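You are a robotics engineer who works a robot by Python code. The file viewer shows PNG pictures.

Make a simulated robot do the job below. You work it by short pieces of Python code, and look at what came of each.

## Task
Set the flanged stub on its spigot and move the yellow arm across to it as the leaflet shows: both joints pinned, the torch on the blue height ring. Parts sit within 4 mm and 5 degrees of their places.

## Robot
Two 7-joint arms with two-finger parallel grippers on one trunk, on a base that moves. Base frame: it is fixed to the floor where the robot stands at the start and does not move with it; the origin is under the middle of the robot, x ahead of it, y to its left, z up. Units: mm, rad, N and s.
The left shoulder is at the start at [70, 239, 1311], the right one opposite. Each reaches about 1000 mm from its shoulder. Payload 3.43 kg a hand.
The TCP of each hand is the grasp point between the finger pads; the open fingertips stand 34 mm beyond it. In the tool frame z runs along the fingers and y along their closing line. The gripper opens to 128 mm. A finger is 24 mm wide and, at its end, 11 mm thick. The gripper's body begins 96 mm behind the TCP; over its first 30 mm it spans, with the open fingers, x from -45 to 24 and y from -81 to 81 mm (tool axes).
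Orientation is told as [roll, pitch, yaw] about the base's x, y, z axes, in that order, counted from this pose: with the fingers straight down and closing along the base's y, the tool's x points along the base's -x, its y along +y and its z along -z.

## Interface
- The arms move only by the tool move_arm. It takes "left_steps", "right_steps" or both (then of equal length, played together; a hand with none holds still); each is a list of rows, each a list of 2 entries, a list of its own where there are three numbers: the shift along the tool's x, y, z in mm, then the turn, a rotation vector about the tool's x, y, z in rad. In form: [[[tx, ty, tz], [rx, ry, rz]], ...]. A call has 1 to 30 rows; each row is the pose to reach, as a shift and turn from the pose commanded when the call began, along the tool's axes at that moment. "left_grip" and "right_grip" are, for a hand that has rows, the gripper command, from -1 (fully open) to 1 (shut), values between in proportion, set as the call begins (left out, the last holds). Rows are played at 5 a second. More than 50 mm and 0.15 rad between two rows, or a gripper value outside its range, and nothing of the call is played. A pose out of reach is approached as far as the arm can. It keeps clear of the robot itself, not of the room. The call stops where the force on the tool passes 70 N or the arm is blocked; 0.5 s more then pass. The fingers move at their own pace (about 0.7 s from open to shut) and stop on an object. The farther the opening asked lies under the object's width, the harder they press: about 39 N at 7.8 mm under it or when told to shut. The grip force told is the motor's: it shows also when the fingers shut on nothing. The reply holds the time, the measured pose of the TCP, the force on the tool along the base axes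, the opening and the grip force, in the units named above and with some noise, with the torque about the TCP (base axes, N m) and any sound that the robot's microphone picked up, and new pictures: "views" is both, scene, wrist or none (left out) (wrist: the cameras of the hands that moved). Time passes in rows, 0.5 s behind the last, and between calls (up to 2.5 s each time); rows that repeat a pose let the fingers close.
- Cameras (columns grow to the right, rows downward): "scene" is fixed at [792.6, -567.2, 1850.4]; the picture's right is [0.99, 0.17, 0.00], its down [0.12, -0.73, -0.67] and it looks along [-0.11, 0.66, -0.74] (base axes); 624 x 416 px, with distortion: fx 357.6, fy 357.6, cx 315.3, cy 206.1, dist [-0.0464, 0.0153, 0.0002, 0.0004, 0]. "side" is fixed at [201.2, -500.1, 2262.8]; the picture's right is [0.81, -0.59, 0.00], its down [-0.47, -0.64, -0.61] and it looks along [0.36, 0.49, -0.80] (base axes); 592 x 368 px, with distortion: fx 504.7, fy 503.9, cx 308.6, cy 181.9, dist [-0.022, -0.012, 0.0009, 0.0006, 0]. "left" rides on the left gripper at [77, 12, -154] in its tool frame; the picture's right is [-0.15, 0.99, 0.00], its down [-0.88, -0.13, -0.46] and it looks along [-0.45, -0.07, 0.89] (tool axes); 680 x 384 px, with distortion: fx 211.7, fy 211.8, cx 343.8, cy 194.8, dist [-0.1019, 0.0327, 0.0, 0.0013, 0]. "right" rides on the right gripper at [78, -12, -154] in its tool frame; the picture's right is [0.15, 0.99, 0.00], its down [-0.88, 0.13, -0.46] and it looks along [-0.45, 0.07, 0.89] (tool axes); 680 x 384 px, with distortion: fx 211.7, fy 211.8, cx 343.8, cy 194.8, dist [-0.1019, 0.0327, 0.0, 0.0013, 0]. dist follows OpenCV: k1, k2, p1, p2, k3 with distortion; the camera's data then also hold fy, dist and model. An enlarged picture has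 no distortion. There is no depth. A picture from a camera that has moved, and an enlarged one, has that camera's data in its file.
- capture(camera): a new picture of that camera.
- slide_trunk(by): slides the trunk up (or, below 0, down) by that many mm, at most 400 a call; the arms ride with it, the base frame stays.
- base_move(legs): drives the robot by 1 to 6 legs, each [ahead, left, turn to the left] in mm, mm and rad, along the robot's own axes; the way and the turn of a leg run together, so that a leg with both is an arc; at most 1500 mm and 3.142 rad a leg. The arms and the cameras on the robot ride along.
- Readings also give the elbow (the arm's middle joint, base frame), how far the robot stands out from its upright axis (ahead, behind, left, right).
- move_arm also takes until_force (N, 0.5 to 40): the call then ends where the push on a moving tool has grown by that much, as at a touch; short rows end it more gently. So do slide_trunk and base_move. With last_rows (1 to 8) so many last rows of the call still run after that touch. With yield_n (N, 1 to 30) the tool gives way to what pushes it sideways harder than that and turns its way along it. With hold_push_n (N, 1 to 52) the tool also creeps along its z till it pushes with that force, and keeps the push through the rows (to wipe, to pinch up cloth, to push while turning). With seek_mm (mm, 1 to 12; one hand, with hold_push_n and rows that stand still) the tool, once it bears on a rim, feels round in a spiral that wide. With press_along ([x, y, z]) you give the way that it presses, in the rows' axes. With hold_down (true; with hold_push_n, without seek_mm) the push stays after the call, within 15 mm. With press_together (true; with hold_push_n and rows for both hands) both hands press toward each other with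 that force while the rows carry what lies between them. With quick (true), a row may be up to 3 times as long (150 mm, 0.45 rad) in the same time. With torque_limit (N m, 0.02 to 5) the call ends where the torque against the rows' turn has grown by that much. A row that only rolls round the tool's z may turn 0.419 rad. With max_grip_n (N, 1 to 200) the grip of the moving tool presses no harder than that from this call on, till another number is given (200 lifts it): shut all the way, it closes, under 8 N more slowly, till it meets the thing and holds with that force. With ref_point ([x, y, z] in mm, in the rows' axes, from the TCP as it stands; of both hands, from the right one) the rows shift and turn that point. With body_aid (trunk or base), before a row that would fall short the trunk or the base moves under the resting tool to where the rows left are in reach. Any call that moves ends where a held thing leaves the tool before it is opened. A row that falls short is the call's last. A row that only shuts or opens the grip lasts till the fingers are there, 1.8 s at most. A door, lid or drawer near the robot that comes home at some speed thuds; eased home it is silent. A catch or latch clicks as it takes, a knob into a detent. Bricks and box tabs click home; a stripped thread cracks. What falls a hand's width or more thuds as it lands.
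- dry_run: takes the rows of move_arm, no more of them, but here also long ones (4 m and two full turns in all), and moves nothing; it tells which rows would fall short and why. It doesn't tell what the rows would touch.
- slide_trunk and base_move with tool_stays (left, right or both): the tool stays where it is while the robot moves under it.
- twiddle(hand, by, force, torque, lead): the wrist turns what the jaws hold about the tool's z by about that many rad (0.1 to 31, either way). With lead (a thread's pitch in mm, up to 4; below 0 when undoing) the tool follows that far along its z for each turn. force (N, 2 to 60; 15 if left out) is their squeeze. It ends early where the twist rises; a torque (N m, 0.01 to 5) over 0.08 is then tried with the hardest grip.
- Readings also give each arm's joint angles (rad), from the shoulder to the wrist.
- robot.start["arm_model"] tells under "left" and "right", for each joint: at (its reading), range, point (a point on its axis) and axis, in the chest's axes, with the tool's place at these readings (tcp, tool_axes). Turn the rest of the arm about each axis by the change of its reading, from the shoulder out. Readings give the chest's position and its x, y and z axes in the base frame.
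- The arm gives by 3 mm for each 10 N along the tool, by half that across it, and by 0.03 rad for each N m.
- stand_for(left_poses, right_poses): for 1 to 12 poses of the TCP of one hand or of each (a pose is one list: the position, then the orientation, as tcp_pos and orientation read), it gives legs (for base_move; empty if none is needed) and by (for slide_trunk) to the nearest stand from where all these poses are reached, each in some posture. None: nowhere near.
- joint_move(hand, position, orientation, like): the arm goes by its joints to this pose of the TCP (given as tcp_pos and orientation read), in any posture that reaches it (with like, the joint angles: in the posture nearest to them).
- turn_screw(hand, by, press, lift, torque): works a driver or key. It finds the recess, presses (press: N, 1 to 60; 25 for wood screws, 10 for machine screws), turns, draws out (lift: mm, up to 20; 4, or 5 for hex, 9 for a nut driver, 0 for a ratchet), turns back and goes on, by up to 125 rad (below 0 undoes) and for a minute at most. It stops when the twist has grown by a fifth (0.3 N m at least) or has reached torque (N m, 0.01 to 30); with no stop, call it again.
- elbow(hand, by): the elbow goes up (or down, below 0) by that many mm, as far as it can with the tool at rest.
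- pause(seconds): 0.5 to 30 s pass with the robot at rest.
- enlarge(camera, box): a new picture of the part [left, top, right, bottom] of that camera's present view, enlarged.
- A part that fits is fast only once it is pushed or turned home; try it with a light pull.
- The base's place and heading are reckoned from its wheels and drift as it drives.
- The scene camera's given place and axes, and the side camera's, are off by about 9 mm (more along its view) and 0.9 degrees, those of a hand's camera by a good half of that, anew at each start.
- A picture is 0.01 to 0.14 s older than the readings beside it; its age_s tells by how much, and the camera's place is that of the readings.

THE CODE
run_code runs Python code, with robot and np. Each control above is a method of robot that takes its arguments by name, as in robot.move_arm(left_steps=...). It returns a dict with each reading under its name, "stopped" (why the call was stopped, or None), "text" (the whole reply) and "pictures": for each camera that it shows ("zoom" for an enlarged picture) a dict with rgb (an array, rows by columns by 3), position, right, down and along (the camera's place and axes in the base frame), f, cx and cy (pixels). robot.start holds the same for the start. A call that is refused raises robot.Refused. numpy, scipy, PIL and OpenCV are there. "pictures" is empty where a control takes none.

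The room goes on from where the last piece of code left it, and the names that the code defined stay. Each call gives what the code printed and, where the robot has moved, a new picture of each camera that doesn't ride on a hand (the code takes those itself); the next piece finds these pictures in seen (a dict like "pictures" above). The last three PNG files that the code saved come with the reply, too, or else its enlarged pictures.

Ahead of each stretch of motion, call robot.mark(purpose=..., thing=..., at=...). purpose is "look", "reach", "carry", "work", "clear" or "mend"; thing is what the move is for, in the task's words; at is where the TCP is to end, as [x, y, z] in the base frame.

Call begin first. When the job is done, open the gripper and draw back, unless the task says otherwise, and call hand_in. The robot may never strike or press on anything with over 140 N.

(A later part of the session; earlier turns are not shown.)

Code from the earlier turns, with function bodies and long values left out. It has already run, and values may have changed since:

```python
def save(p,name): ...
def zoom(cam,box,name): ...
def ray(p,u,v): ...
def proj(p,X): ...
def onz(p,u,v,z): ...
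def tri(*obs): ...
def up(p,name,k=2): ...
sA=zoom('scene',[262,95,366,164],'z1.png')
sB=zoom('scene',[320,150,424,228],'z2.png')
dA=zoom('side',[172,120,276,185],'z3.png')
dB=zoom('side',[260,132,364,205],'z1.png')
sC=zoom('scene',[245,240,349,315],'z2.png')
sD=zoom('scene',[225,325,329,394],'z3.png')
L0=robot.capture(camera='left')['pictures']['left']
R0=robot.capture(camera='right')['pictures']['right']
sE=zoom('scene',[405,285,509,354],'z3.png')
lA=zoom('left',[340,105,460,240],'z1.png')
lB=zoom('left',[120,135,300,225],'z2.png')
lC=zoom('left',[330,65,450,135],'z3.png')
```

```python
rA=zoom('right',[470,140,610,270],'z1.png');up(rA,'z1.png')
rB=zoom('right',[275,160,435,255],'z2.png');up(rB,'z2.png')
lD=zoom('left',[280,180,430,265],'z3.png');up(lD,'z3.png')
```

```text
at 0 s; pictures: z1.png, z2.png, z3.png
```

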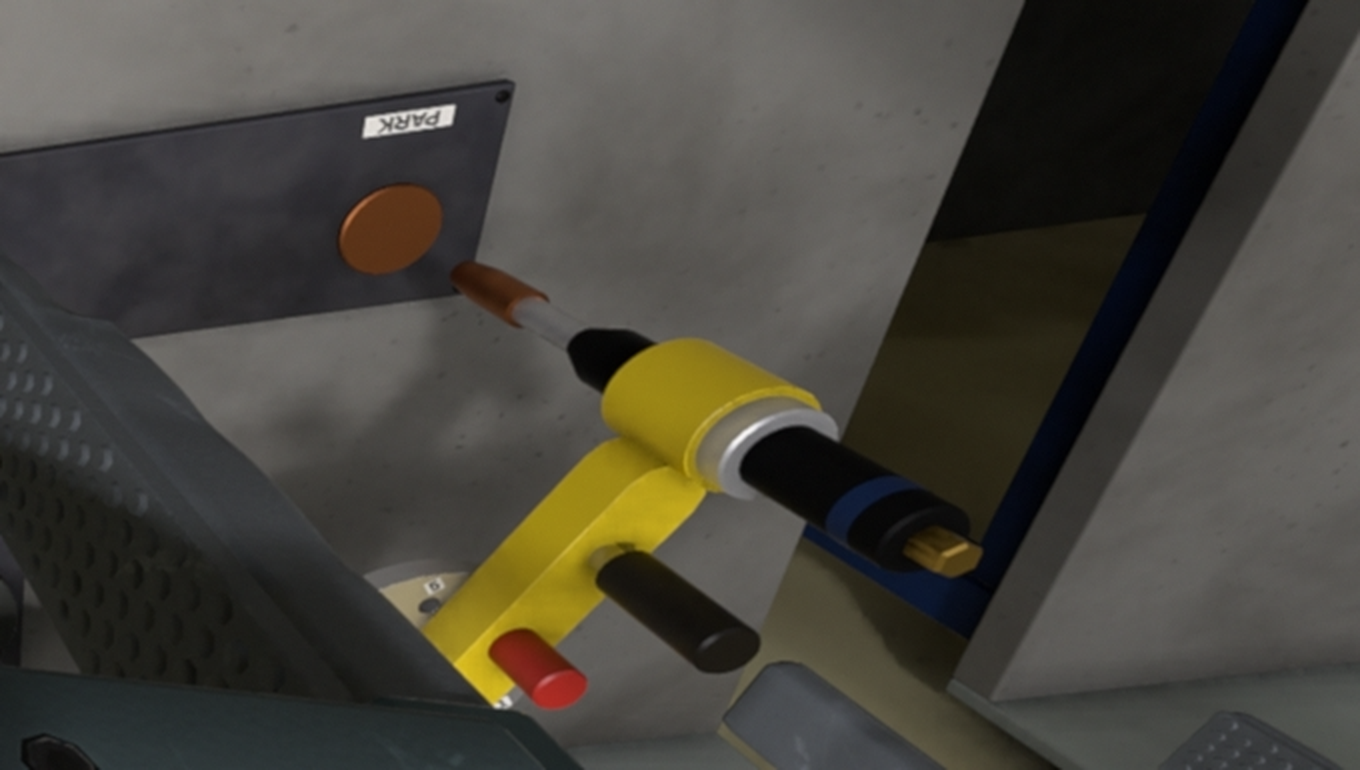

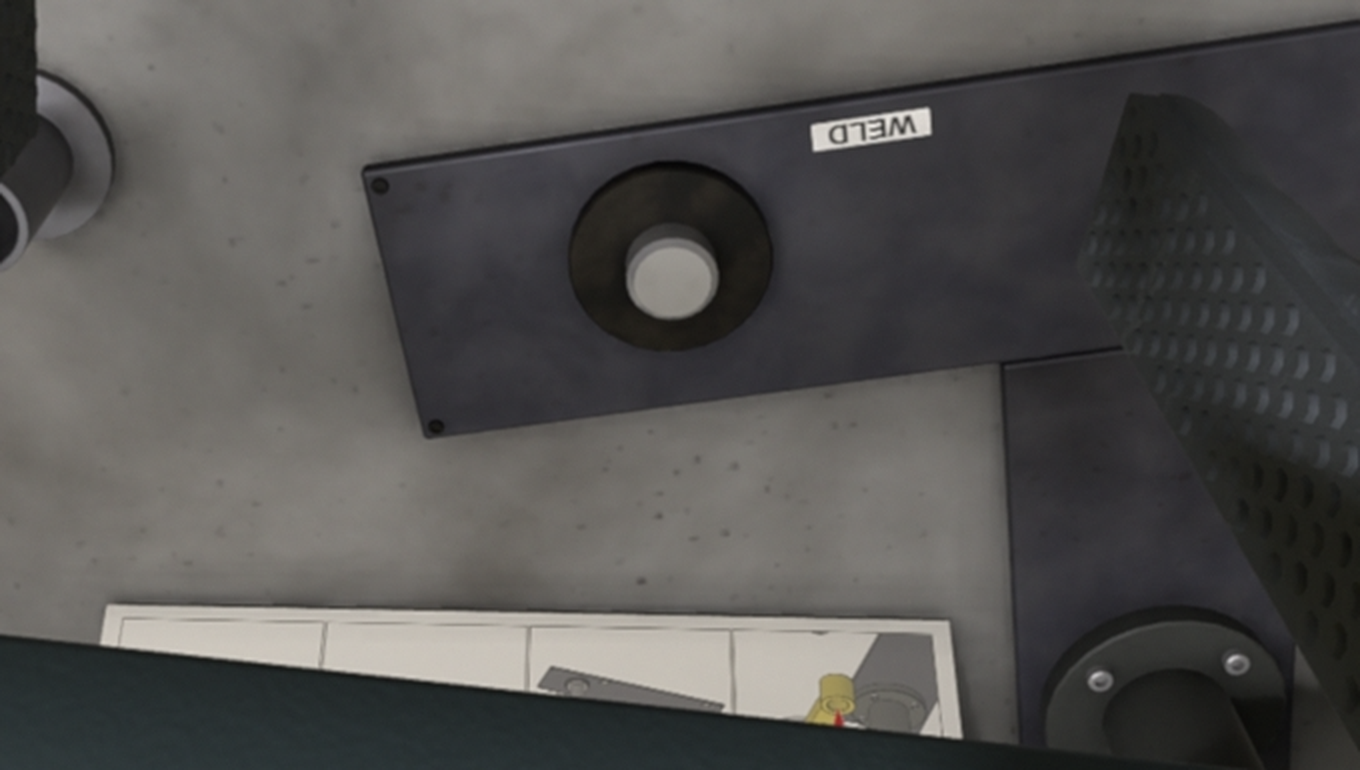

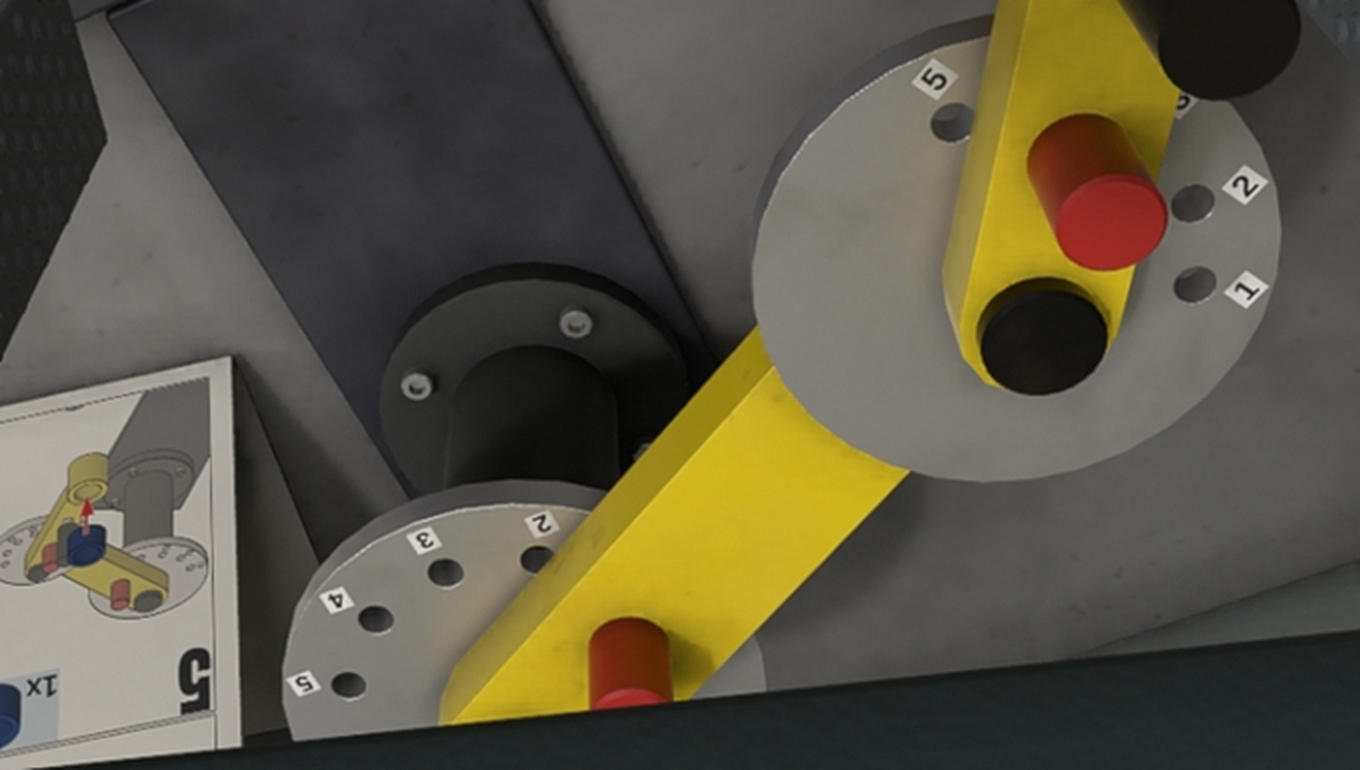

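```python
from scipy.optimize import least_squares
from scipy.spatial.transform import Rotation as Rot
OBS=[]  # (cam, group, pic, name, u, v)
def add(cam,grp,p,d,k=2):
    for n,(U,V) in d.items(): OBS.append((cam,grp,p,n,(U+.5)/k-.5,(V+.5)/k-.5))
add('scene','s',sA,dict(torch=(256,68),handle=(493,203),epin=(680,343),ecap=(825,445),eh5=(671,548),el5=(628,551),el1=(891,425),spin=(1196,769),spf=(106,816)))
add('scene','s',sB,dict(spin=(517,100),scap=(632,247),sh3=(449,343),sh4=(490,402),sh5=(568,441),sl2=(412,270),sl3=(405,347),sl4=(456,421),sl5=(555,471),b1=(462,574),b2=(503,718),b3=(695,697),sh2=(455,282)))
add('scene','s',sC,dict(spig=(582,298),weld=(416,110.5),swf=(432,745),swb=(884,690)))
add('scene','s',sD,dict(stub=(507,324)))
add('side','d',dA,dict(torch=(151,138),epin=(689,156),ecap=(860,166),eh5=(758,345),el5=(727,374),el1=(807,99),eh1=(820,131)))
add('side','d',dB,dict(spin=(474,111),scap=(652,179),sh2=(486,302),sh3=(541,360),sh4=(627,388),sh5=(720,379),sl2=(443,315),sl3=(513,387),sl4=(622,423),sl5=(738,411),b1=(503,543),b2=(662,644),b3=(783,516)))
add('left','l0',lA,dict(torch=(874,222),handle=(762,454),epin=(689,569),ecap=(647,642),eh5=(590,508),eh1=(741,608),el5=(580,481),el1=(772,611),park=(616,70)))
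add('left','l0',lD,dict(epin=(1111,222),ecap=(1044,341),eh5=(952,122),eh1=(1195,284),el5=(935,78),el1=(1246,290),b1=(575,323),b2=(416,386),sh3=(445,572),sh4=(375,619),sh5=(348,685),sl2=(541,524),sl3=(424,540),sl4=(336,600),sl5=(303,683)))
add('left','l0',lB,dict(stub=(214,510),spig=(901,403),swf=(645,386),swb=(824,598),weld=(1039.3,206.5)))
add('left','l0',lC,dict(spf=(756,175),parkl=(571,301),park=(663,562)))
add('right','r0',rA,dict(torch=(960,560),handle=(728,650),epin=(560,689),eh5=(430,606),el5=(434,586),park=(391,229),spf=(503,96),parkl=(408.5,121)))
add('right','r0',rB,dict(spig=(672,281),swf=(380,186),swb=(435,427),weld=(871,130),b2=(1100,681),b1=(1237,663)))
for p in (L0,lA,lB,lC,lD,R0,rA,rB): print(p['position'],p['along'],p['right'])
def corr(p,c):
    M=np.stack([p['right'],p['down'],p['along']],1)
    q=dict(p); q['position']=np.array(p['position'])+M@c[:3]
    M2=M@Rot.from_rotvec(c[3:6]).as_matrix()
    q['right'],q['down'],q['along']=M2.T
    return q
CAMS=['scene','side','left','right']
def bundle(extra=None,verbose=True,gs=(0.7,0.002)):
    global CC,GC,P
    names=sorted({o[3] for o in OBS}); 
    names=[n for n in names if len({o[1] for o in OBS if o[3]==n})>1]
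    grps=sorted({o[1] for o in OBS if o[0] in('left','right')})
    ob=[o for o in OBS if o[3] in names]
    X0=np.concatenate([np.zeros(24+6*len(grps))]+[tri(*[(o[2],o[4],o[5]) for o in ob if o[3]==n])[0] for n in names])
    n0=24+6*len(grps)
    pics={}
    for o in ob: pics.setdefault(id(o[2]),[]).append(o)
    def unpack(x):
        return {c:x[6*i:6*i+6] for i,c in enumerate(CAMS)},{g:x[24+6*i:30+6*i] for i,g in enumerate(grps)},{n:x[n0+3*i:n0+3*i+3] for i,n in enumerate(names)}
    def res(x,show=False):
        C,G,Pp=unpack(x);r=[]
        for L in pics.values():
            cam,g,p=L[0][:3]
            q=corr(p,C[cam]+(G[g] if g in G else 0))
            e=proj(q,[Pp[o[3]] for o in L])-np.array([[o[4],o[5]] for o in L])
            if show:
                for o,ee in zip(L,e):
                    if np.linalg.norm(ee)>1.3: print('  res',g,o[3],ee.round(1))
            r.append(e.ravel()/0.6)
        for c in CAMS:
            s=(7,0.012) if c in('scene','side') else (3.5,0.006)
            r.append(C[c][:3]/s[0]);r.append(C[c][3:]/s[1])
        for g in grps: r.append(G[g][:3]/gs[0]);r.append(G[g][3:]/gs[1])
        if extra: r.append(np.array(extra(Pp,C)))
        return np.concatenate(r)
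    s=least_squares(res,X0,x_scale='jac')
    CC,GC,P=unpack(s.x)
    if verbose:
        res(s.x,True)
        cov=np.linalg.inv(s.jac.T@s.jac);sd=np.sqrt(np.diag(cov))
        print('cost',s.cost,len(s.fun))
        for c in CAMS: print(c,CC[c][:3].round(1),CC[c][3:].round(4))
        for i,n in enumerate(names): print(n,P[n].round(1),sd[n0+3*i:n0+3*i+3].round(1))
def ex0(P,C):
    r=[]
    for grp in (['sh2','sh3','sh4','sh5','sl2','sl3','sl4','sl5'],['eh1','eh5','el1','el5'],['b1','b2','b3'],['spf','swf','swb'],['weld','parkl']):
        z=np.array([P[n][2] for n in grp]); r+=list((z-z.mean())/0.3)
    return r
bundle(ex0)
```

```text
[ 398.3  401.6 1468.4] [ 0.4497 -0.0668 -0.8907] [ 1.464e-01  9.892e-01 -3.000e-04]
[ 398.3  401.6 1468.4] [ 0.4497 -0.0668 -0.8907] [ 1.464e-01  9.892e-01 -3.000e-04]
[ 398.3  401.6 1468.4] [ 0.4497 -0.0668 -0.8907] [ 1.464e-01  9.892e-01 -3.000e-04]
[ 398.3  401.6 1468.4] [ 0.4497 -0.0668 -0.8907] [ 1.464e-01  9.892e-01 -3.000e-04]
[ 398.3  401.6 1468.4] [ 0.4497 -0.0668 -0.8907] [ 1.464e-01  9.892e-01 -3.000e-04]
[ 282.9  -55.9 1523. ] [ 0.449   0.0677 -0.891 ] [-1.487e-01  9.889e-01  3.000e-04]
[ 282.9  -55.9 1523. ] [ 0.449   0.0677 -0.891 ] [-1.487e-01  9.889e-01  3.000e-04]
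[ 282.9  -55.9 1523. ] [ 0.449   0.0677 -0.891 ] [-1.487e-01  9.889e-01  3.000e-04]
cost 18.26655621085888 242
scene [ 0.  -0.4 -0.9] [ 0.0061 -0.0127  0.0098]
side [ 0.8  1.1 -3.6] [-0.0092 -0.0063 -0.0071]
left [-2.2 -0.1  1.5] [ 0.0002  0.0041 -0.0049]
right [ 3.   0.7 -0.4] [-0.0012  0.0016  0.0093]
b1 [777.8 345.8 873.4] [3.7 3.4 4.6]
b2 [797.4 281.5 873.4] [3.7 3.3 4.6]
b3 [861.5 300.8 873.4] [3.9 3.5 4.6]
ecap [ 658.2  475.3 1092.6] [3.3 3.5 3.7]
eh1 [ 668.6  520.3 1060.5] [3.4 3.7 3.8]
eh5 [ 613.7  461.4 1060.5] [3.2 3.4 3.8]
el1 [ 671.9  533.  1060.6] [3.4 3.7 3.8]
el5 [ 601.3  457.8 1060.4] [3.2 3.4 3.8]
epin [ 613.   485.5 1116.6] [3.2 3.5 3.6]
handle [ 555.1  499.1 1150.9] [3.1 3.5 3.4]
park [480.7 517.1 856.7] [3.4 3.7 4.8]
parkl [414.4 496.7 854.1] [3.3 3.7 4.6]
scap [ 820.2  323.2 1054.5] [3.6 3.4 4. ]
sh2 [ 766.1  335.7 1020.7] [3.5 3.3 4. ]
sh3 [ 766.8  307.1 1020.6] [3.5 3.2 4. ]
sh4 [ 782.   282.7 1020.7] [3.5 3.1 4. ]
sh5 [ 807.3  269.1 1020.7] [3.6 3.2 4. ]
sl2 [ 752.2  339.  1020.9] [3.4 3.2 4. ]
sl3 [ 753.5  303.1 1020.8] [3.4 3.2 4. ]
sl4 [ 772.5  272.4 1020.8] [3.4 3.1 4. ]
sl5 [ 804.3  255.5 1020.8] [3.5 3.1 4. ]
spf [392.5 544.2 855.1] [3.3 3.9 4.6]
spig [602.4  33.2 882. ] [3.2 2.7 4.5]
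spin [ 779.5  360.3 1078.2] [3.5 3.4 3.9]
stub [ 596.3 -254.7  918.7] [3.4 3.1 4.4]
swb [706.4 -61.  855.1] [3.5 2.9 4.6]
swf [586.9 -96.9 855.1] [3.3 2.8 4.6]
torch [ 481.6  516.5 1179.2] [3.  3.5 3.3]
weld [531.9 109.5 854.1] [3.1 2.7 4.6]
at 0 s; pictures: none, as the robot has not moved
```

```python
def C(p,cam): return corr(p,CC[cam])
def h(U,V,k=2): return ((U+.5)/k-.5,(V+.5)/k-.5)
sF=zoom('scene',[330,170,624,416],'z1.png');up(sF,'z1.png')
dF=zoom('side',[300,90,592,330],'z2.png');up(dF,'z2.png')
sG=zoom('scene',[0,150,330,416],'z3.png');up(sG,'z3.png')
```

```text
at 0 s; pictures: z1.png, z2.png, z3.png
```

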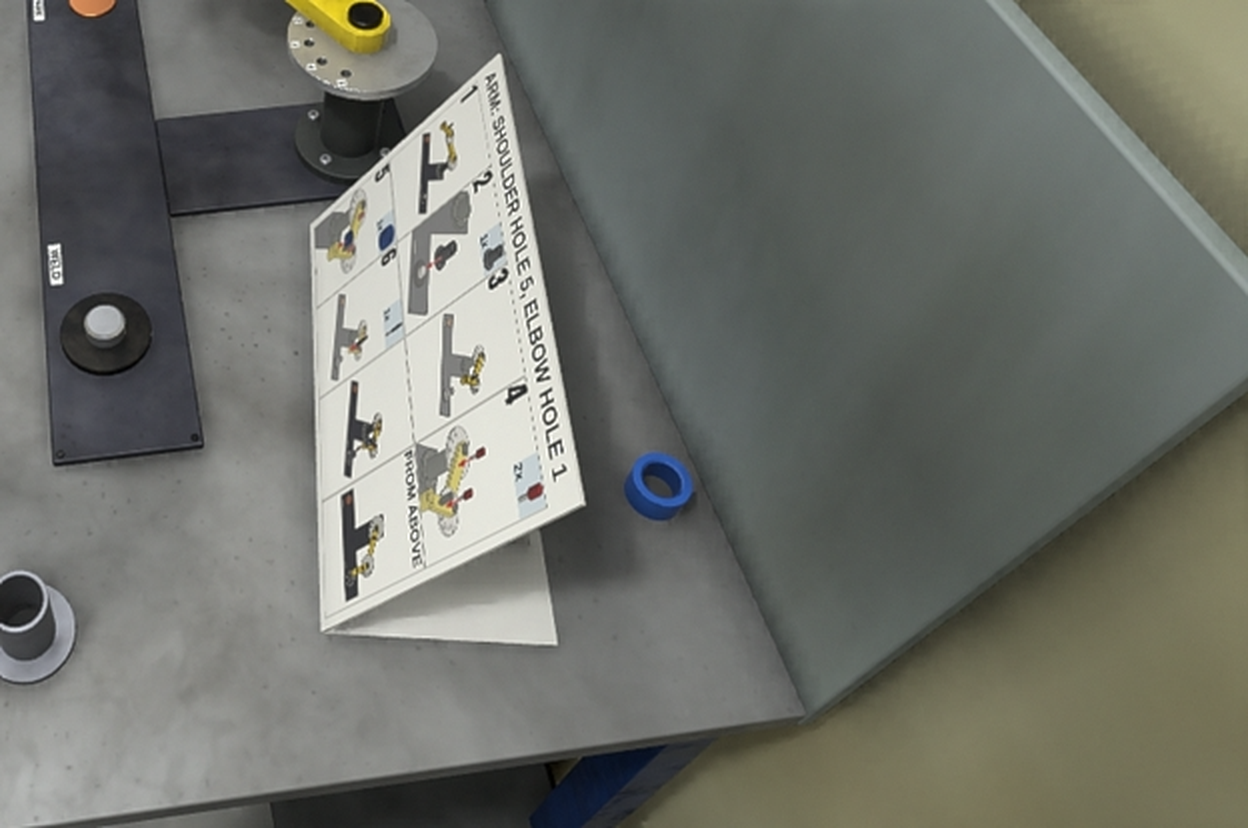

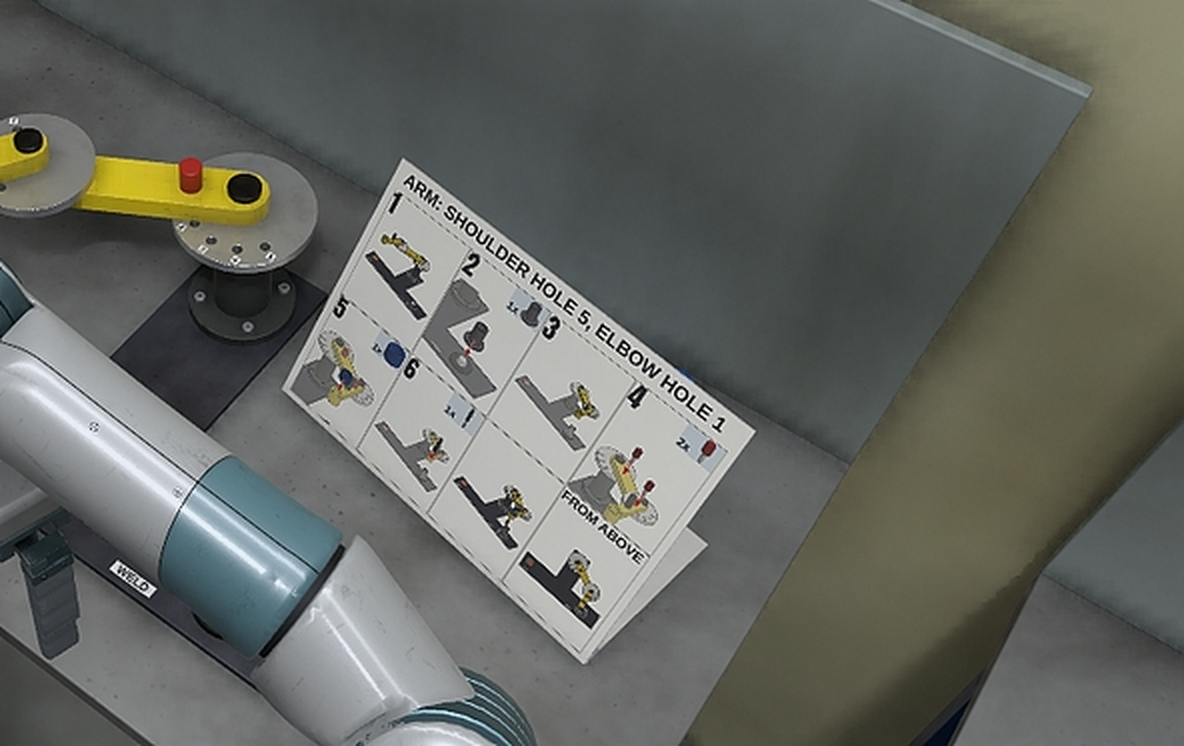

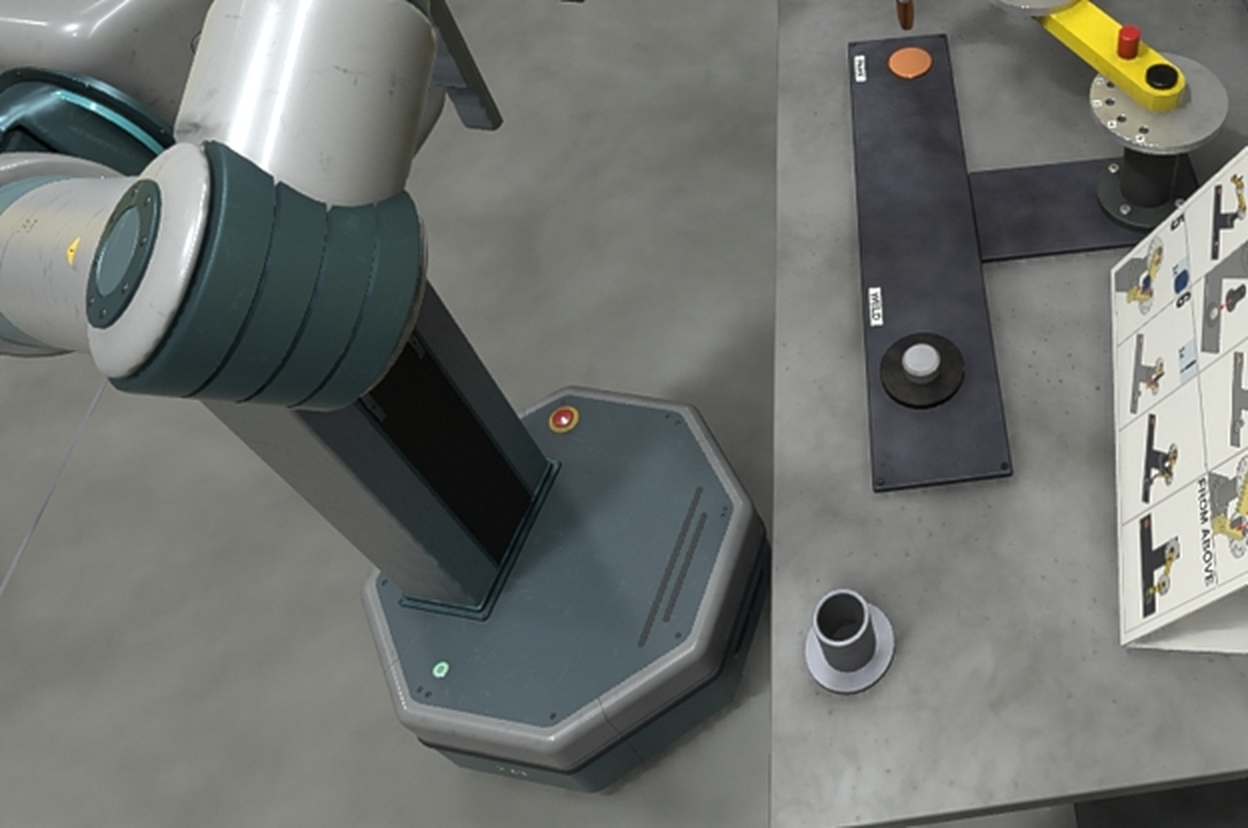

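```python
sFc,dFc,sGc=C(sF,'scene'),C(dF,'side'),C(sG,'scene')
v=P['spf']-P['swf'];BA=np.arctan2(v[1],v[0])-np.pi/2;print('bench angle',np.degrees(BA))
def Rz(a): return Rot.from_rotvec([0,0,a]).as_matrix()
O=np.array([*P['scap'][:2],0])
def tob(X): return Rz(-BA)@(np.array(X)-O)
def fromb(X): return Rz(BA)@np.array(X,float)+O
for n,a,b in [('TL',(499,54),(403,159)),('TR',(581,503),(755,432)),('BL',(309,227),(282,387)),('BR',(321,630),(583,662)),('foot',(557,644),(707,543))]:
    X,e=tri((sFc,*h(*a)),(dFc,*h(*b)));print(n,X.round(),tob(X).round(),e)
ZT=845
for n,p,a in [('wallR',sFc,(804,712)),('wall',sFc,(660,382)),('wall2',sFc,(487,5)),('front',sGc,(771,800)),('front2',sGc,(777,20)),('wallR',dFc,(847,464))]:
    X=onz(p,*h(*a),ZT);print(n,X.round(),tob(X).round())
for z in (1300,1350,1400,1450): print(tob(onz(dFc,*h(1088,97),z)).round())
def circ(p,pts,z):
    Q=np.array([onz(p,*h(*a),z)[:2] for a in pts])
    A=np.c_[2*Q,np.ones(len(Q))];s=np.linalg.lstsq(A,(Q**2).sum(1),rcond=None)[0]
    r=np.sqrt(s[2]+s[0]**2+s[1]**2)
    return s[:2].round(1),round(r,1),round(float(np.std(np.linalg.norm(Q-s[:2],axis=1))),2)
sEc=C(sE,'scene')
print('ring bottom',circ(sEc,[(548,385),(560,430),(600,475),(650,499),(690,502),(725,488)],ZT))
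for z in (870,875,880): print('ring top',z,circ(sEc,[(578,330),(600,280),(655,260),(720,279),(770,325),(790,385),(765,437),(710,452),(640,428),(595,380)],z),circ(sEc,[(613,340),(660,295),(720,314),(752,375),(705,423),(640,397)],z))
sDc=C(sD,'scene')
print('stub top',circ(sDc,[(398,335),(430,255),(520,214),(590,248),(615,310),(585,390),(497,434),(425,402)],918.7),circ(sDc,[(415,335),(520,229),(600,312),(497,418)],918.7))
for z in (850,853,856): print('flange',circ(sDc,[(368,450),(400,545),(520,612),(650,560),(711,430),(680,320)],z))
sCc=C(sC,'scene')
print('spig',circ(sCc,[(524,300),(582,249),(639,297),(582,347)],882),circ(sCc,[(514,307),(582,362),(649,303),(540,350),(630,345)],879))
for z in (860,863,866): print('seat',z,circ(sCc,[(432,345),(590,205),(738,330),(582,468),(480,435),(700,420)],z))
def axis_pt(p,U,V,c,r):
    o,d=ray(p,*h(U,V));oc=o[:2]-np.array(c[:2]);a=d[:2]@d[:2];b=oc@d[:2];q=b*b-a*(oc@oc-r*r)
    t=(-b-np.sqrt(max(q,0)))/a;return round((o+t*d)[2],1)
def rad(p,U,V,c):
    o,d=ray(p,*h(U,V));n=np.array([-d[1],d[0]]);n/=np.linalg.norm(n);return round(float((o[:2]-np.array(c[:2]))@n),1)
sAc=C(sA,'scene');sBc=C(sB,'scene');T=P['torch']
print('torch body',rad(sAc,213,200,T),rad(sAc,320,200,T),'collar',rad(sAc,200,290,T),rad(sAc,351,285,T),'holder',rad(sAc,191,330,T),rad(sAc,366,315,T),'low',rad(sAc,244,490,T),rad(sAc,344,485,T),'nozzle',rad(sAc,277,660,T),rad(sAc,344,660,T))
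print('z: body top',axis_pt(sAc,260,137,T,15),'collar top',axis_pt(sAc,274,298,T,15),'holder top',axis_pt(sAc,279,350,T,26),'holder bot',axis_pt(sAc,288,476,T,26),'cone start',axis_pt(sAc,246,505,T,0),'cone end',axis_pt(sAc,302,558,T,8),'tip',axis_pt(sAc,319,760,T,7))
H=P['handle'];print('handle',rad(sAc,452,280,H),rad(sAc,541,280,H),axis_pt(sAc,500,375,H,13),axis_pt(sAc,502,396,H,8))
E=P['epin'];print('epin',rad(sAc,641,390,E),rad(sAc,720,390,E),axis_pt(sAc,680,448,E,12))
E=P['spin'];print('spin',rad(sBc,476,135,E),rad(sBc,552,135,E),axis_pt(sBc,509,194,E,12))
print('hole',circ(sBc,[(551,441),(568,428),(586,441),(568,454)],1020.7))
print('column',[onz(sGc,*h(*a),300).round() for a in [(480,608),(548,462),(750,500),(690,672)]])
import inspect
print([m for m in dir(robot) if not m.startswith('_')])
```

```text
bench angle 16.860626328372756
TL [ 940.  223. 1112.] [  85. -131. 1112.] [0.3, 0.3]
TR [ 986. -198. 1114.] [   8. -547. 1114.] [0.0, 0.0]
BL [789. 206. 850.] [ -64. -103.  850.] [2.5, 2.5]
BR [ 837. -213.  852.] [-140. -518.  852.] [0.6, 0.6]
foot [1029. -192.  848.] [  51. -553.  848.] [0.6, 0.6]
wallR [1220. -212.  845.] [ 227. -628.  845.]
wall [1139.   73.  845.] [ 232. -332.  845.]
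wall2 [979. 597. 845.] [231. 216. 845.]
front [ 562. -384.  845.] [-452. -602.  845.]
front2 [264. 592. 845.] [-455.  418.  845.]
wallR [1219. -210.  845.] [ 227. -626.  845.]
[ 352. -632. 1300.]
[ 291. -631. 1350.]
[ 229. -630. 1400.]
[ 168. -629. 1450.]
ring bottom (array([1120.9,  -44.4]), np.float64(24.9), 0.08)
ring top 870 (array([1122.4,  -42.1]), np.float64(25.1), 0.29) (array([1122.,  -43.]), np.float64(16.7), 0.18)
ring top 875 (array([1120.7,  -44.7]), np.float64(24.9), 0.29) (array([1120.3,  -45.6]), np.float64(16.7), 0.18)
ring top 880 (array([1119.1,  -47.4]), np.float64(24.8), 0.29) (array([1118.7,  -48.3]), np.float64(16.6), 0.18)
stub top (array([ 596.1, -254.3]), np.float64(23.8), 0.14) (array([ 596.3, -254.3]), np.float64(20.5), 0.09)
flange (array([ 595.9, -254. ]), np.float64(39.9), 0.23)
flange (array([ 596.5, -255. ]), np.float64(39.7), 0.23)
flange (array([ 597.1, -255.9]), np.float64(39.6), 0.23)
spig (array([602.3,  33.5]), np.float64(16.7), 0.0) (array([602.4,  33.3]), np.float64(19.7), 0.29)
seat 860 (array([601.8,  35.4]), np.float64(45.1), 0.2)
seat 863 (array([602.3,  33.5]), np.float64(45.0), 0.2)
seat 866 (array([602.9,  31.7]), np.float64(44.8), 0.2)
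torch body 16.5 -15.7 collar 23.3 -23.1 holder 27.4 -27.0 low 16.2 -15.9 nozzle 11.1 -11.1
z: body top 1165.1 collar top 1109.5 holder top 1098.3 holder bot 1051.7 cone start 1023.0 cone end 1006.2 tip 920.9
handle 13.3 -13.3 1099.8 1088.7
epin 11.9 -11.8 1088.2
spin 11.7 -12.1 1049.0
hole (array([807.4, 269.2]), np.float64(5.5), 0.14)
column [array([ -51., -119.,  300.]), array([-56., 112., 300.]), array([281., 103., 300.]), array([ 279., -153.,  300.])]
['Refused', 'start']
at 0 s; pictures: none, as the robot has not moved
```

```python
RD=np.diag([-1.,1,-1])
def Rof(o): return Rot.from_euler('xyz',o).as_matrix()@RD
def eul(R): return Rot.from_matrix(R@RD).as_euler('xyz')
def Ry(yaw_deg): return Rz(np.radians(yaw_deg))@RD
c=robot.capture(camera='right');print(c.keys());print(c['text'])
LAST=robot.start
def meas(hand,r=None):
    r=r or LAST
    return np.array(r[hand+'_tcp_pos'],float),Rof(r[hand+'_orientation'])
CMD={hh:meas(hh) for hh in('left','right')}
from scipy.spatial.transform import Slerp
def polyline(p0,R0_,wps,blend=40):
    pts=[np.array(p0,float)]+[np.array(w[0],float) for w in wps];Rs=[R0_]
    for w in wps: Rs.append(Rs[-1] if w[1] is None else w[1])
    seg=[max(np.linalg.norm(pts[i+1]-pts[i]),300*Rot.from_matrix(Rs[i].T@Rs[i+1]).magnitude(),1e-3) for i in range(len(wps))]
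    s=np.r_[0,np.cumsum(seg)];sl=Slerp(s,Rot.from_matrix(Rs));pts=np.array(pts)
    lin=lambda t:np.array([np.interp(t,s,pts[:,k]) for k in range(3)])
    def f(u):
        t=min(max(u,0),1)*s[-1];p=lin(t)
        for i in range(1,len(s)-1):
            b=min(blend,seg[i-1]/2,seg[i]/2)
            if abs(t-s[i])<b:
                w=(t-s[i]+b)/(2*b);p=(1-w)**2*lin(s[i]-b)+2*w*(1-w)*pts[i]+w*w*lin(s[i]+b)
        return p,sl(t).as_matrix()
    return f,s[-1]
def ease(n,a=0.3):
    t=np.arange(1,n+1)/n;vm=1/(1-a)
    return np.where(t<a,vm*t*t/(2*a),np.where(t>1-a,1-vm*(1-t)**2/(2*a),vm*(t-a/2)))
def torows(hand,poses):
    p0,R0_=CMD[hand]
    return [[(R0_.T@(p-p0)).round(3).tolist(),Rot.from_matrix(R0_.T@R).as_rotvec().round(5).tolist()] for p,R in poses]
def plan(step=40,n=None,blend=40,**w):
    F={hh:polyline(*CMD[hh],wp,blend) for hh,wp in w.items()}
    if n is None: n=int(min(30,max(2,np.ceil(max(L for f,L in F.values())/step/0.7))))
    return {hh:[f(u) for u in ease(n)] for hh,(f,L) in F.items()}
def show(r,hands=('left','right')):
    print('t',r.get('time_s'),'stopped:',r['stopped'],[l for l in r['text'].split('\n') if 'sound' in l or 'heard' in l])
    for hh in hands:
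        if hh+'_tcp_pos' in r: print(' ',hh,r[hh+'_tcp_pos'],r[hh+'_orientation'],'F',r[hh+'_contact_force'],'T',r[hh+'_torque'],'open',r[hh+'_opening'],r[hh+'_grasp_force'],'q',r[hh+'_joint angles'],'elb',r[hh+'_elbow'])
def play(poses,quiet=False,**kw):
    global LAST
    r=robot.move_arm(**{hh+'_steps':torows(hh,ps) for hh,ps in poses.items()},**kw)
    LAST={**LAST,**r}
    for hh,ps in poses.items():
        CMD[hh]=ps[-1] if not(r['stopped'] or 'yield_n' in kw or 'hold_push_n' in kw) else meas(hh,r)
    if not quiet: show(r,list(poses))
    return r
def dry(poses): 
    r=robot.dry_run(**{hh+'_steps':torows(hh,ps) for hh,ps in poses.items()});print(r['text']);return r
TOR=np.array([481.5,516.6]);STUB=np.array([596.2,-254.5]);SPIG=np.array([602.4,33.3])
pl=plan(left=[([*TOR,1235],Ry(15))],right=[([*STUB,985],Ry(0))]);print(len(pl['left']))
r=dry(pl);print(r.keys())
dry(plan(left=[([*TOR,1235],Ry(15)),([*TOR,1152],None),([*TOR,1360],None),([330,560,1360],None)],right=[([*STUB,985],Ry(0)),([*STUB,906],None),([*STUB,970],None),([*SPIG,970],None),([*SPIG,923],None)]))
a=zoom('side',[120,20,260,160],'z1.png');up(a,'z1.png');gL=a
b=zoom('scene',[205,0,325,110],'z2.png');up(b,'z2.png');gS=b
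rC=zoom('right',[200,110,360,200],'z3.png');up(rC,'z3.png')
for z in (150,200,250,300): print('shelf',tob(onz(sFc,*h(272,815),z)).round())
```

```text
dict_keys(['stopped', 'text', 'taken', 'pictures'])
taken
18
every row is in reach
dict_keys(['stopped', 'text', 'every row is in reach', 'pictures'])
every row is in reach
shelf [-148. -507.  150.]
shelf [-152. -517.  200.]
shelf [-156. -527.  250.]
shelf [-160. -537.  300.]
at 0 s; pictures: scene, side, z1.png, z2.png, z3.png
```

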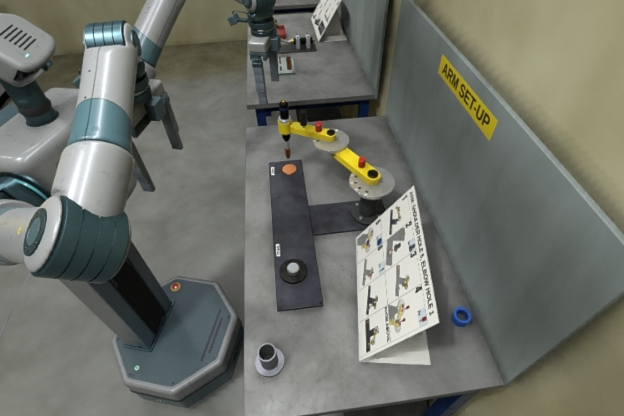

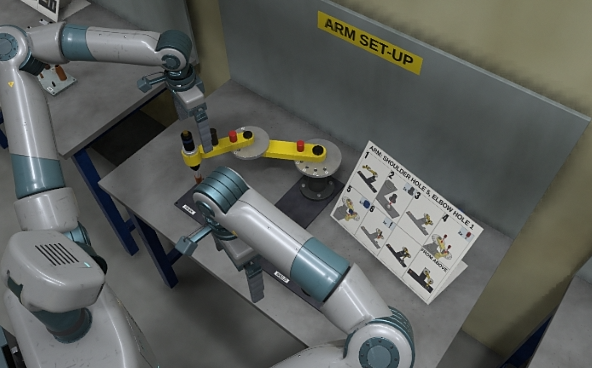

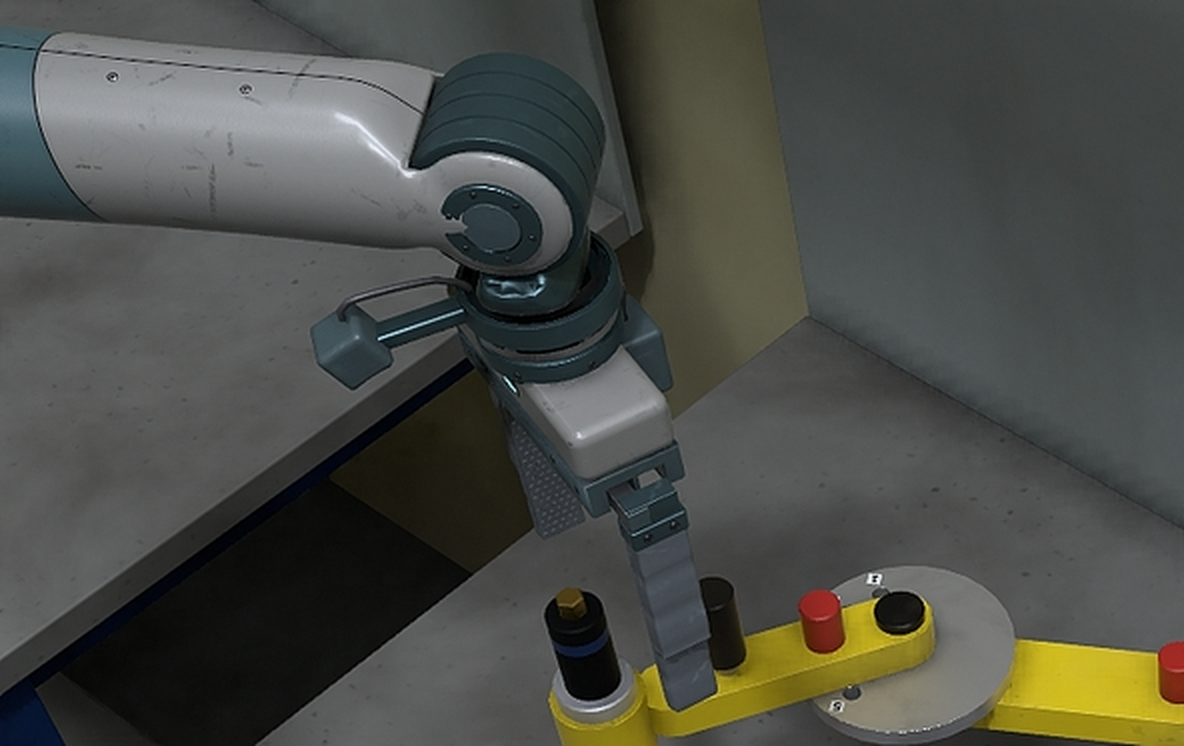

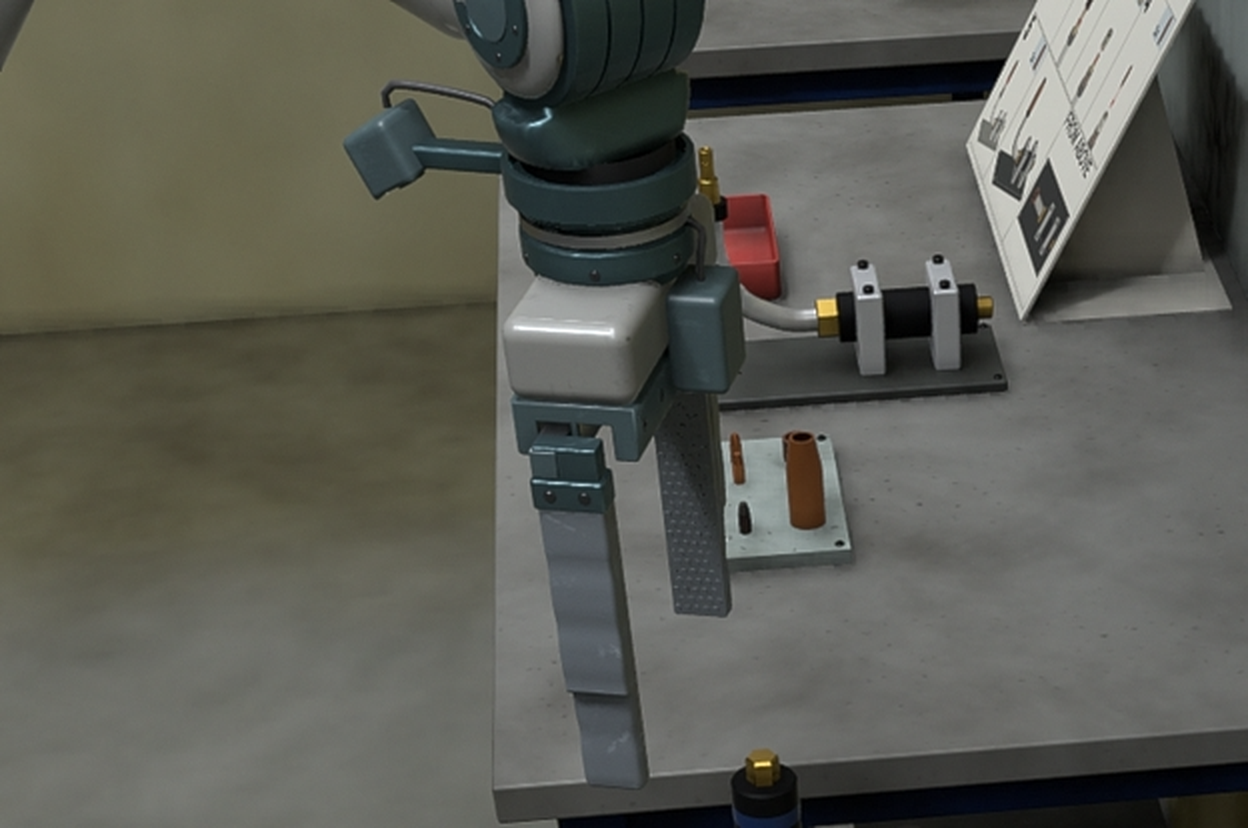

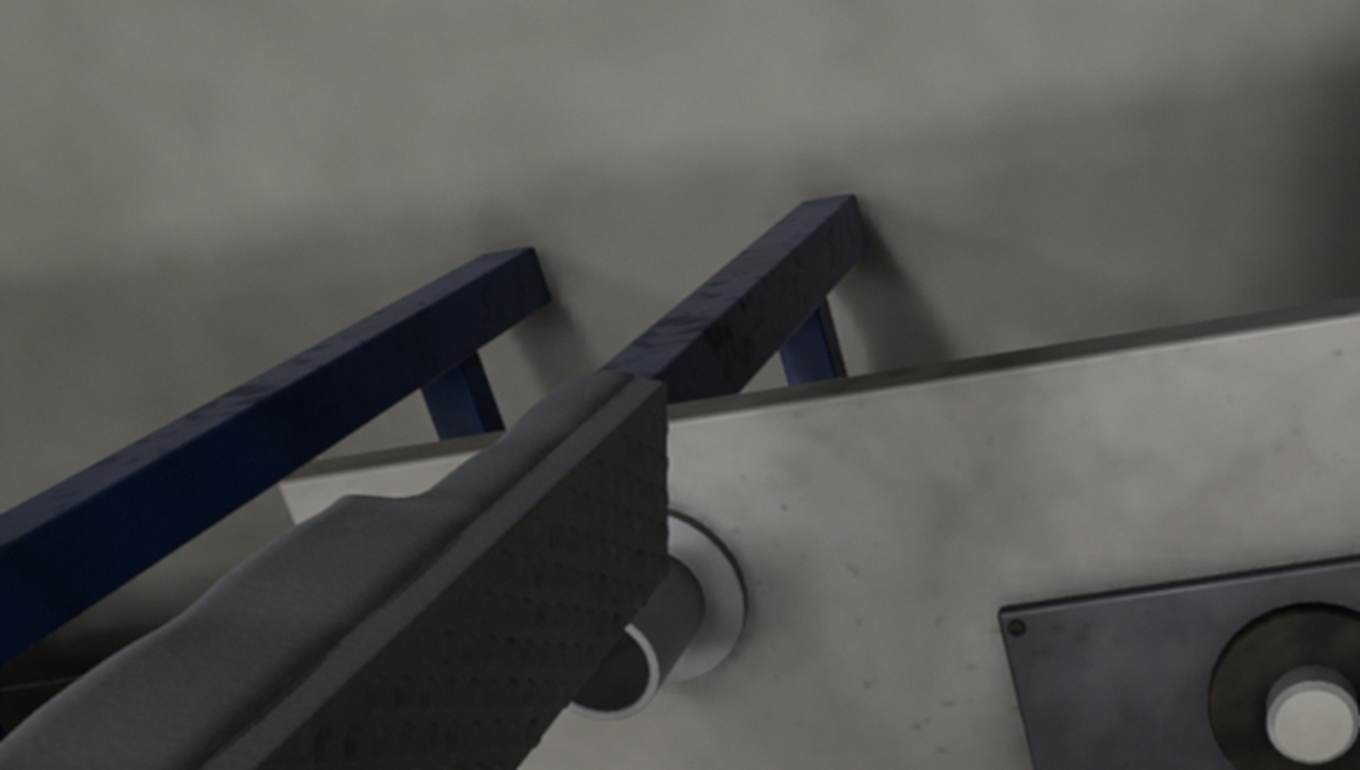

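```python
def G(mm): return 1-mm/64
robot.mark(purpose='reach',thing='torch (left hand) and flanged stub (right hand)',at=[*TOR,1152])
r=play(pl,left_grip=G(70),right_grip=G(86),views='wrist')
print(r['text'])
L1,R1=r['pictures']['left'],r['pictures']['right']
for hh,p in(('left',L1),('right',R1)):
    pp,RR=meas(hh);print(RR.T@(p['position']-pp),RR.T@p['along'],RR.T@p['right'])
l1=zoom('left',[230,110,450,270],'z1.png');up(l1,'z1.png')
r1=zoom('right',[230,110,450,270],'z2.png');up(r1,'z2.png')
up(R1,'z3.png')
print(L1['position'],l1['position'],R1['position'],r1['position'])
```

```text
t 5.0 stopped: None []
  left [481.0, 516.2, 1236.7] [0.0, 0.007, 0.257] F [0.0, -0.7, 0.9] T [0.0, -0.02, 0.02] open 69.8 0.0 q [-0.283, 2.03, 0.339, 1.852, 2.002, -1.475, 0.66] elb [154.1, 619.7, 1493.1]
  right [596.3, -255.4, 985.2] [0.001, 0.003, 0.0] F [-1.3, 0.2, -0.5] T [0.01, -0.04, 0.01] open 86.2 0.0 q [1.381, 0.799, -1.534, 1.805, -1.724, 1.504, -2.133] elb [388.2, -519.8, 1253.7]
time_s: 5.0
left_tcp_pos: [481.0, 516.2, 1236.7]
left_orientation: [0.0, 0.007, 0.257]
left_contact_force: [0.0, -0.7, 0.9]
left_torque: [0.0, -0.02, 0.02]
left_opening: 69.8
left_grasp_force: 0.0
left_joint angles: [-0.283, 2.03, 0.339, 1.852, 2.002, -1.475, 0.66]
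left_elbow: [154.1, 619.7, 1493.1]
right_tcp_pos: [596.3, -255.4, 985.2]
right_orientation: [0.001, 0.003, 0.0]
right_contact_force: [-1.3, 0.2, -0.5]
right_torque: [0.01, -0.04, 0.01]
right_opening: 86.2
right_grasp_force: 0.0
right_joint angles: [1.381, 0.799, -1.534, 1.805, -1.724, 1.504, -2.133]
right_elbow: [388.2, -519.8, 1253.7]
left joints allow a turn about the tool's z of: [3.665, -2.793]
right joints allow a turn about the tool's z of: [5.236, -0.873]
trunk travel left (down, up): [-791.0, 149.0]
robot x, y, heading: [-0.1, -0.6, -0.004]
stands out: [650.0, 299.0, 704.0, 596.0]
chest position: [4.3, 1.6, 1311.5]
chest axes: [[1.0, 0.0, -0.0034], [0.0, 1.0, -0.0007], [0.0034, 0.0007, 1.0]]
[  78.00713351   10.19045603 -152.65769462] [-0.45269415 -0.06729111  0.88915295] [-1.46055965e-01  9.89267874e-01  4.77628298e-04]
[  75.55866136  -12.04721991 -152.78613545] [-0.45127188  0.06541002  0.89001605] [0.14589994 0.98929927 0.001227  ]
[ 404.   506.5 1389.9] [ 404.   506.5 1389.9] [ 521.2 -267.6 1138.2] [ 521.2 -267.6 1138.2]
at 5 s; pictures: scene, side, z1.png, z2.png, z3.png
```

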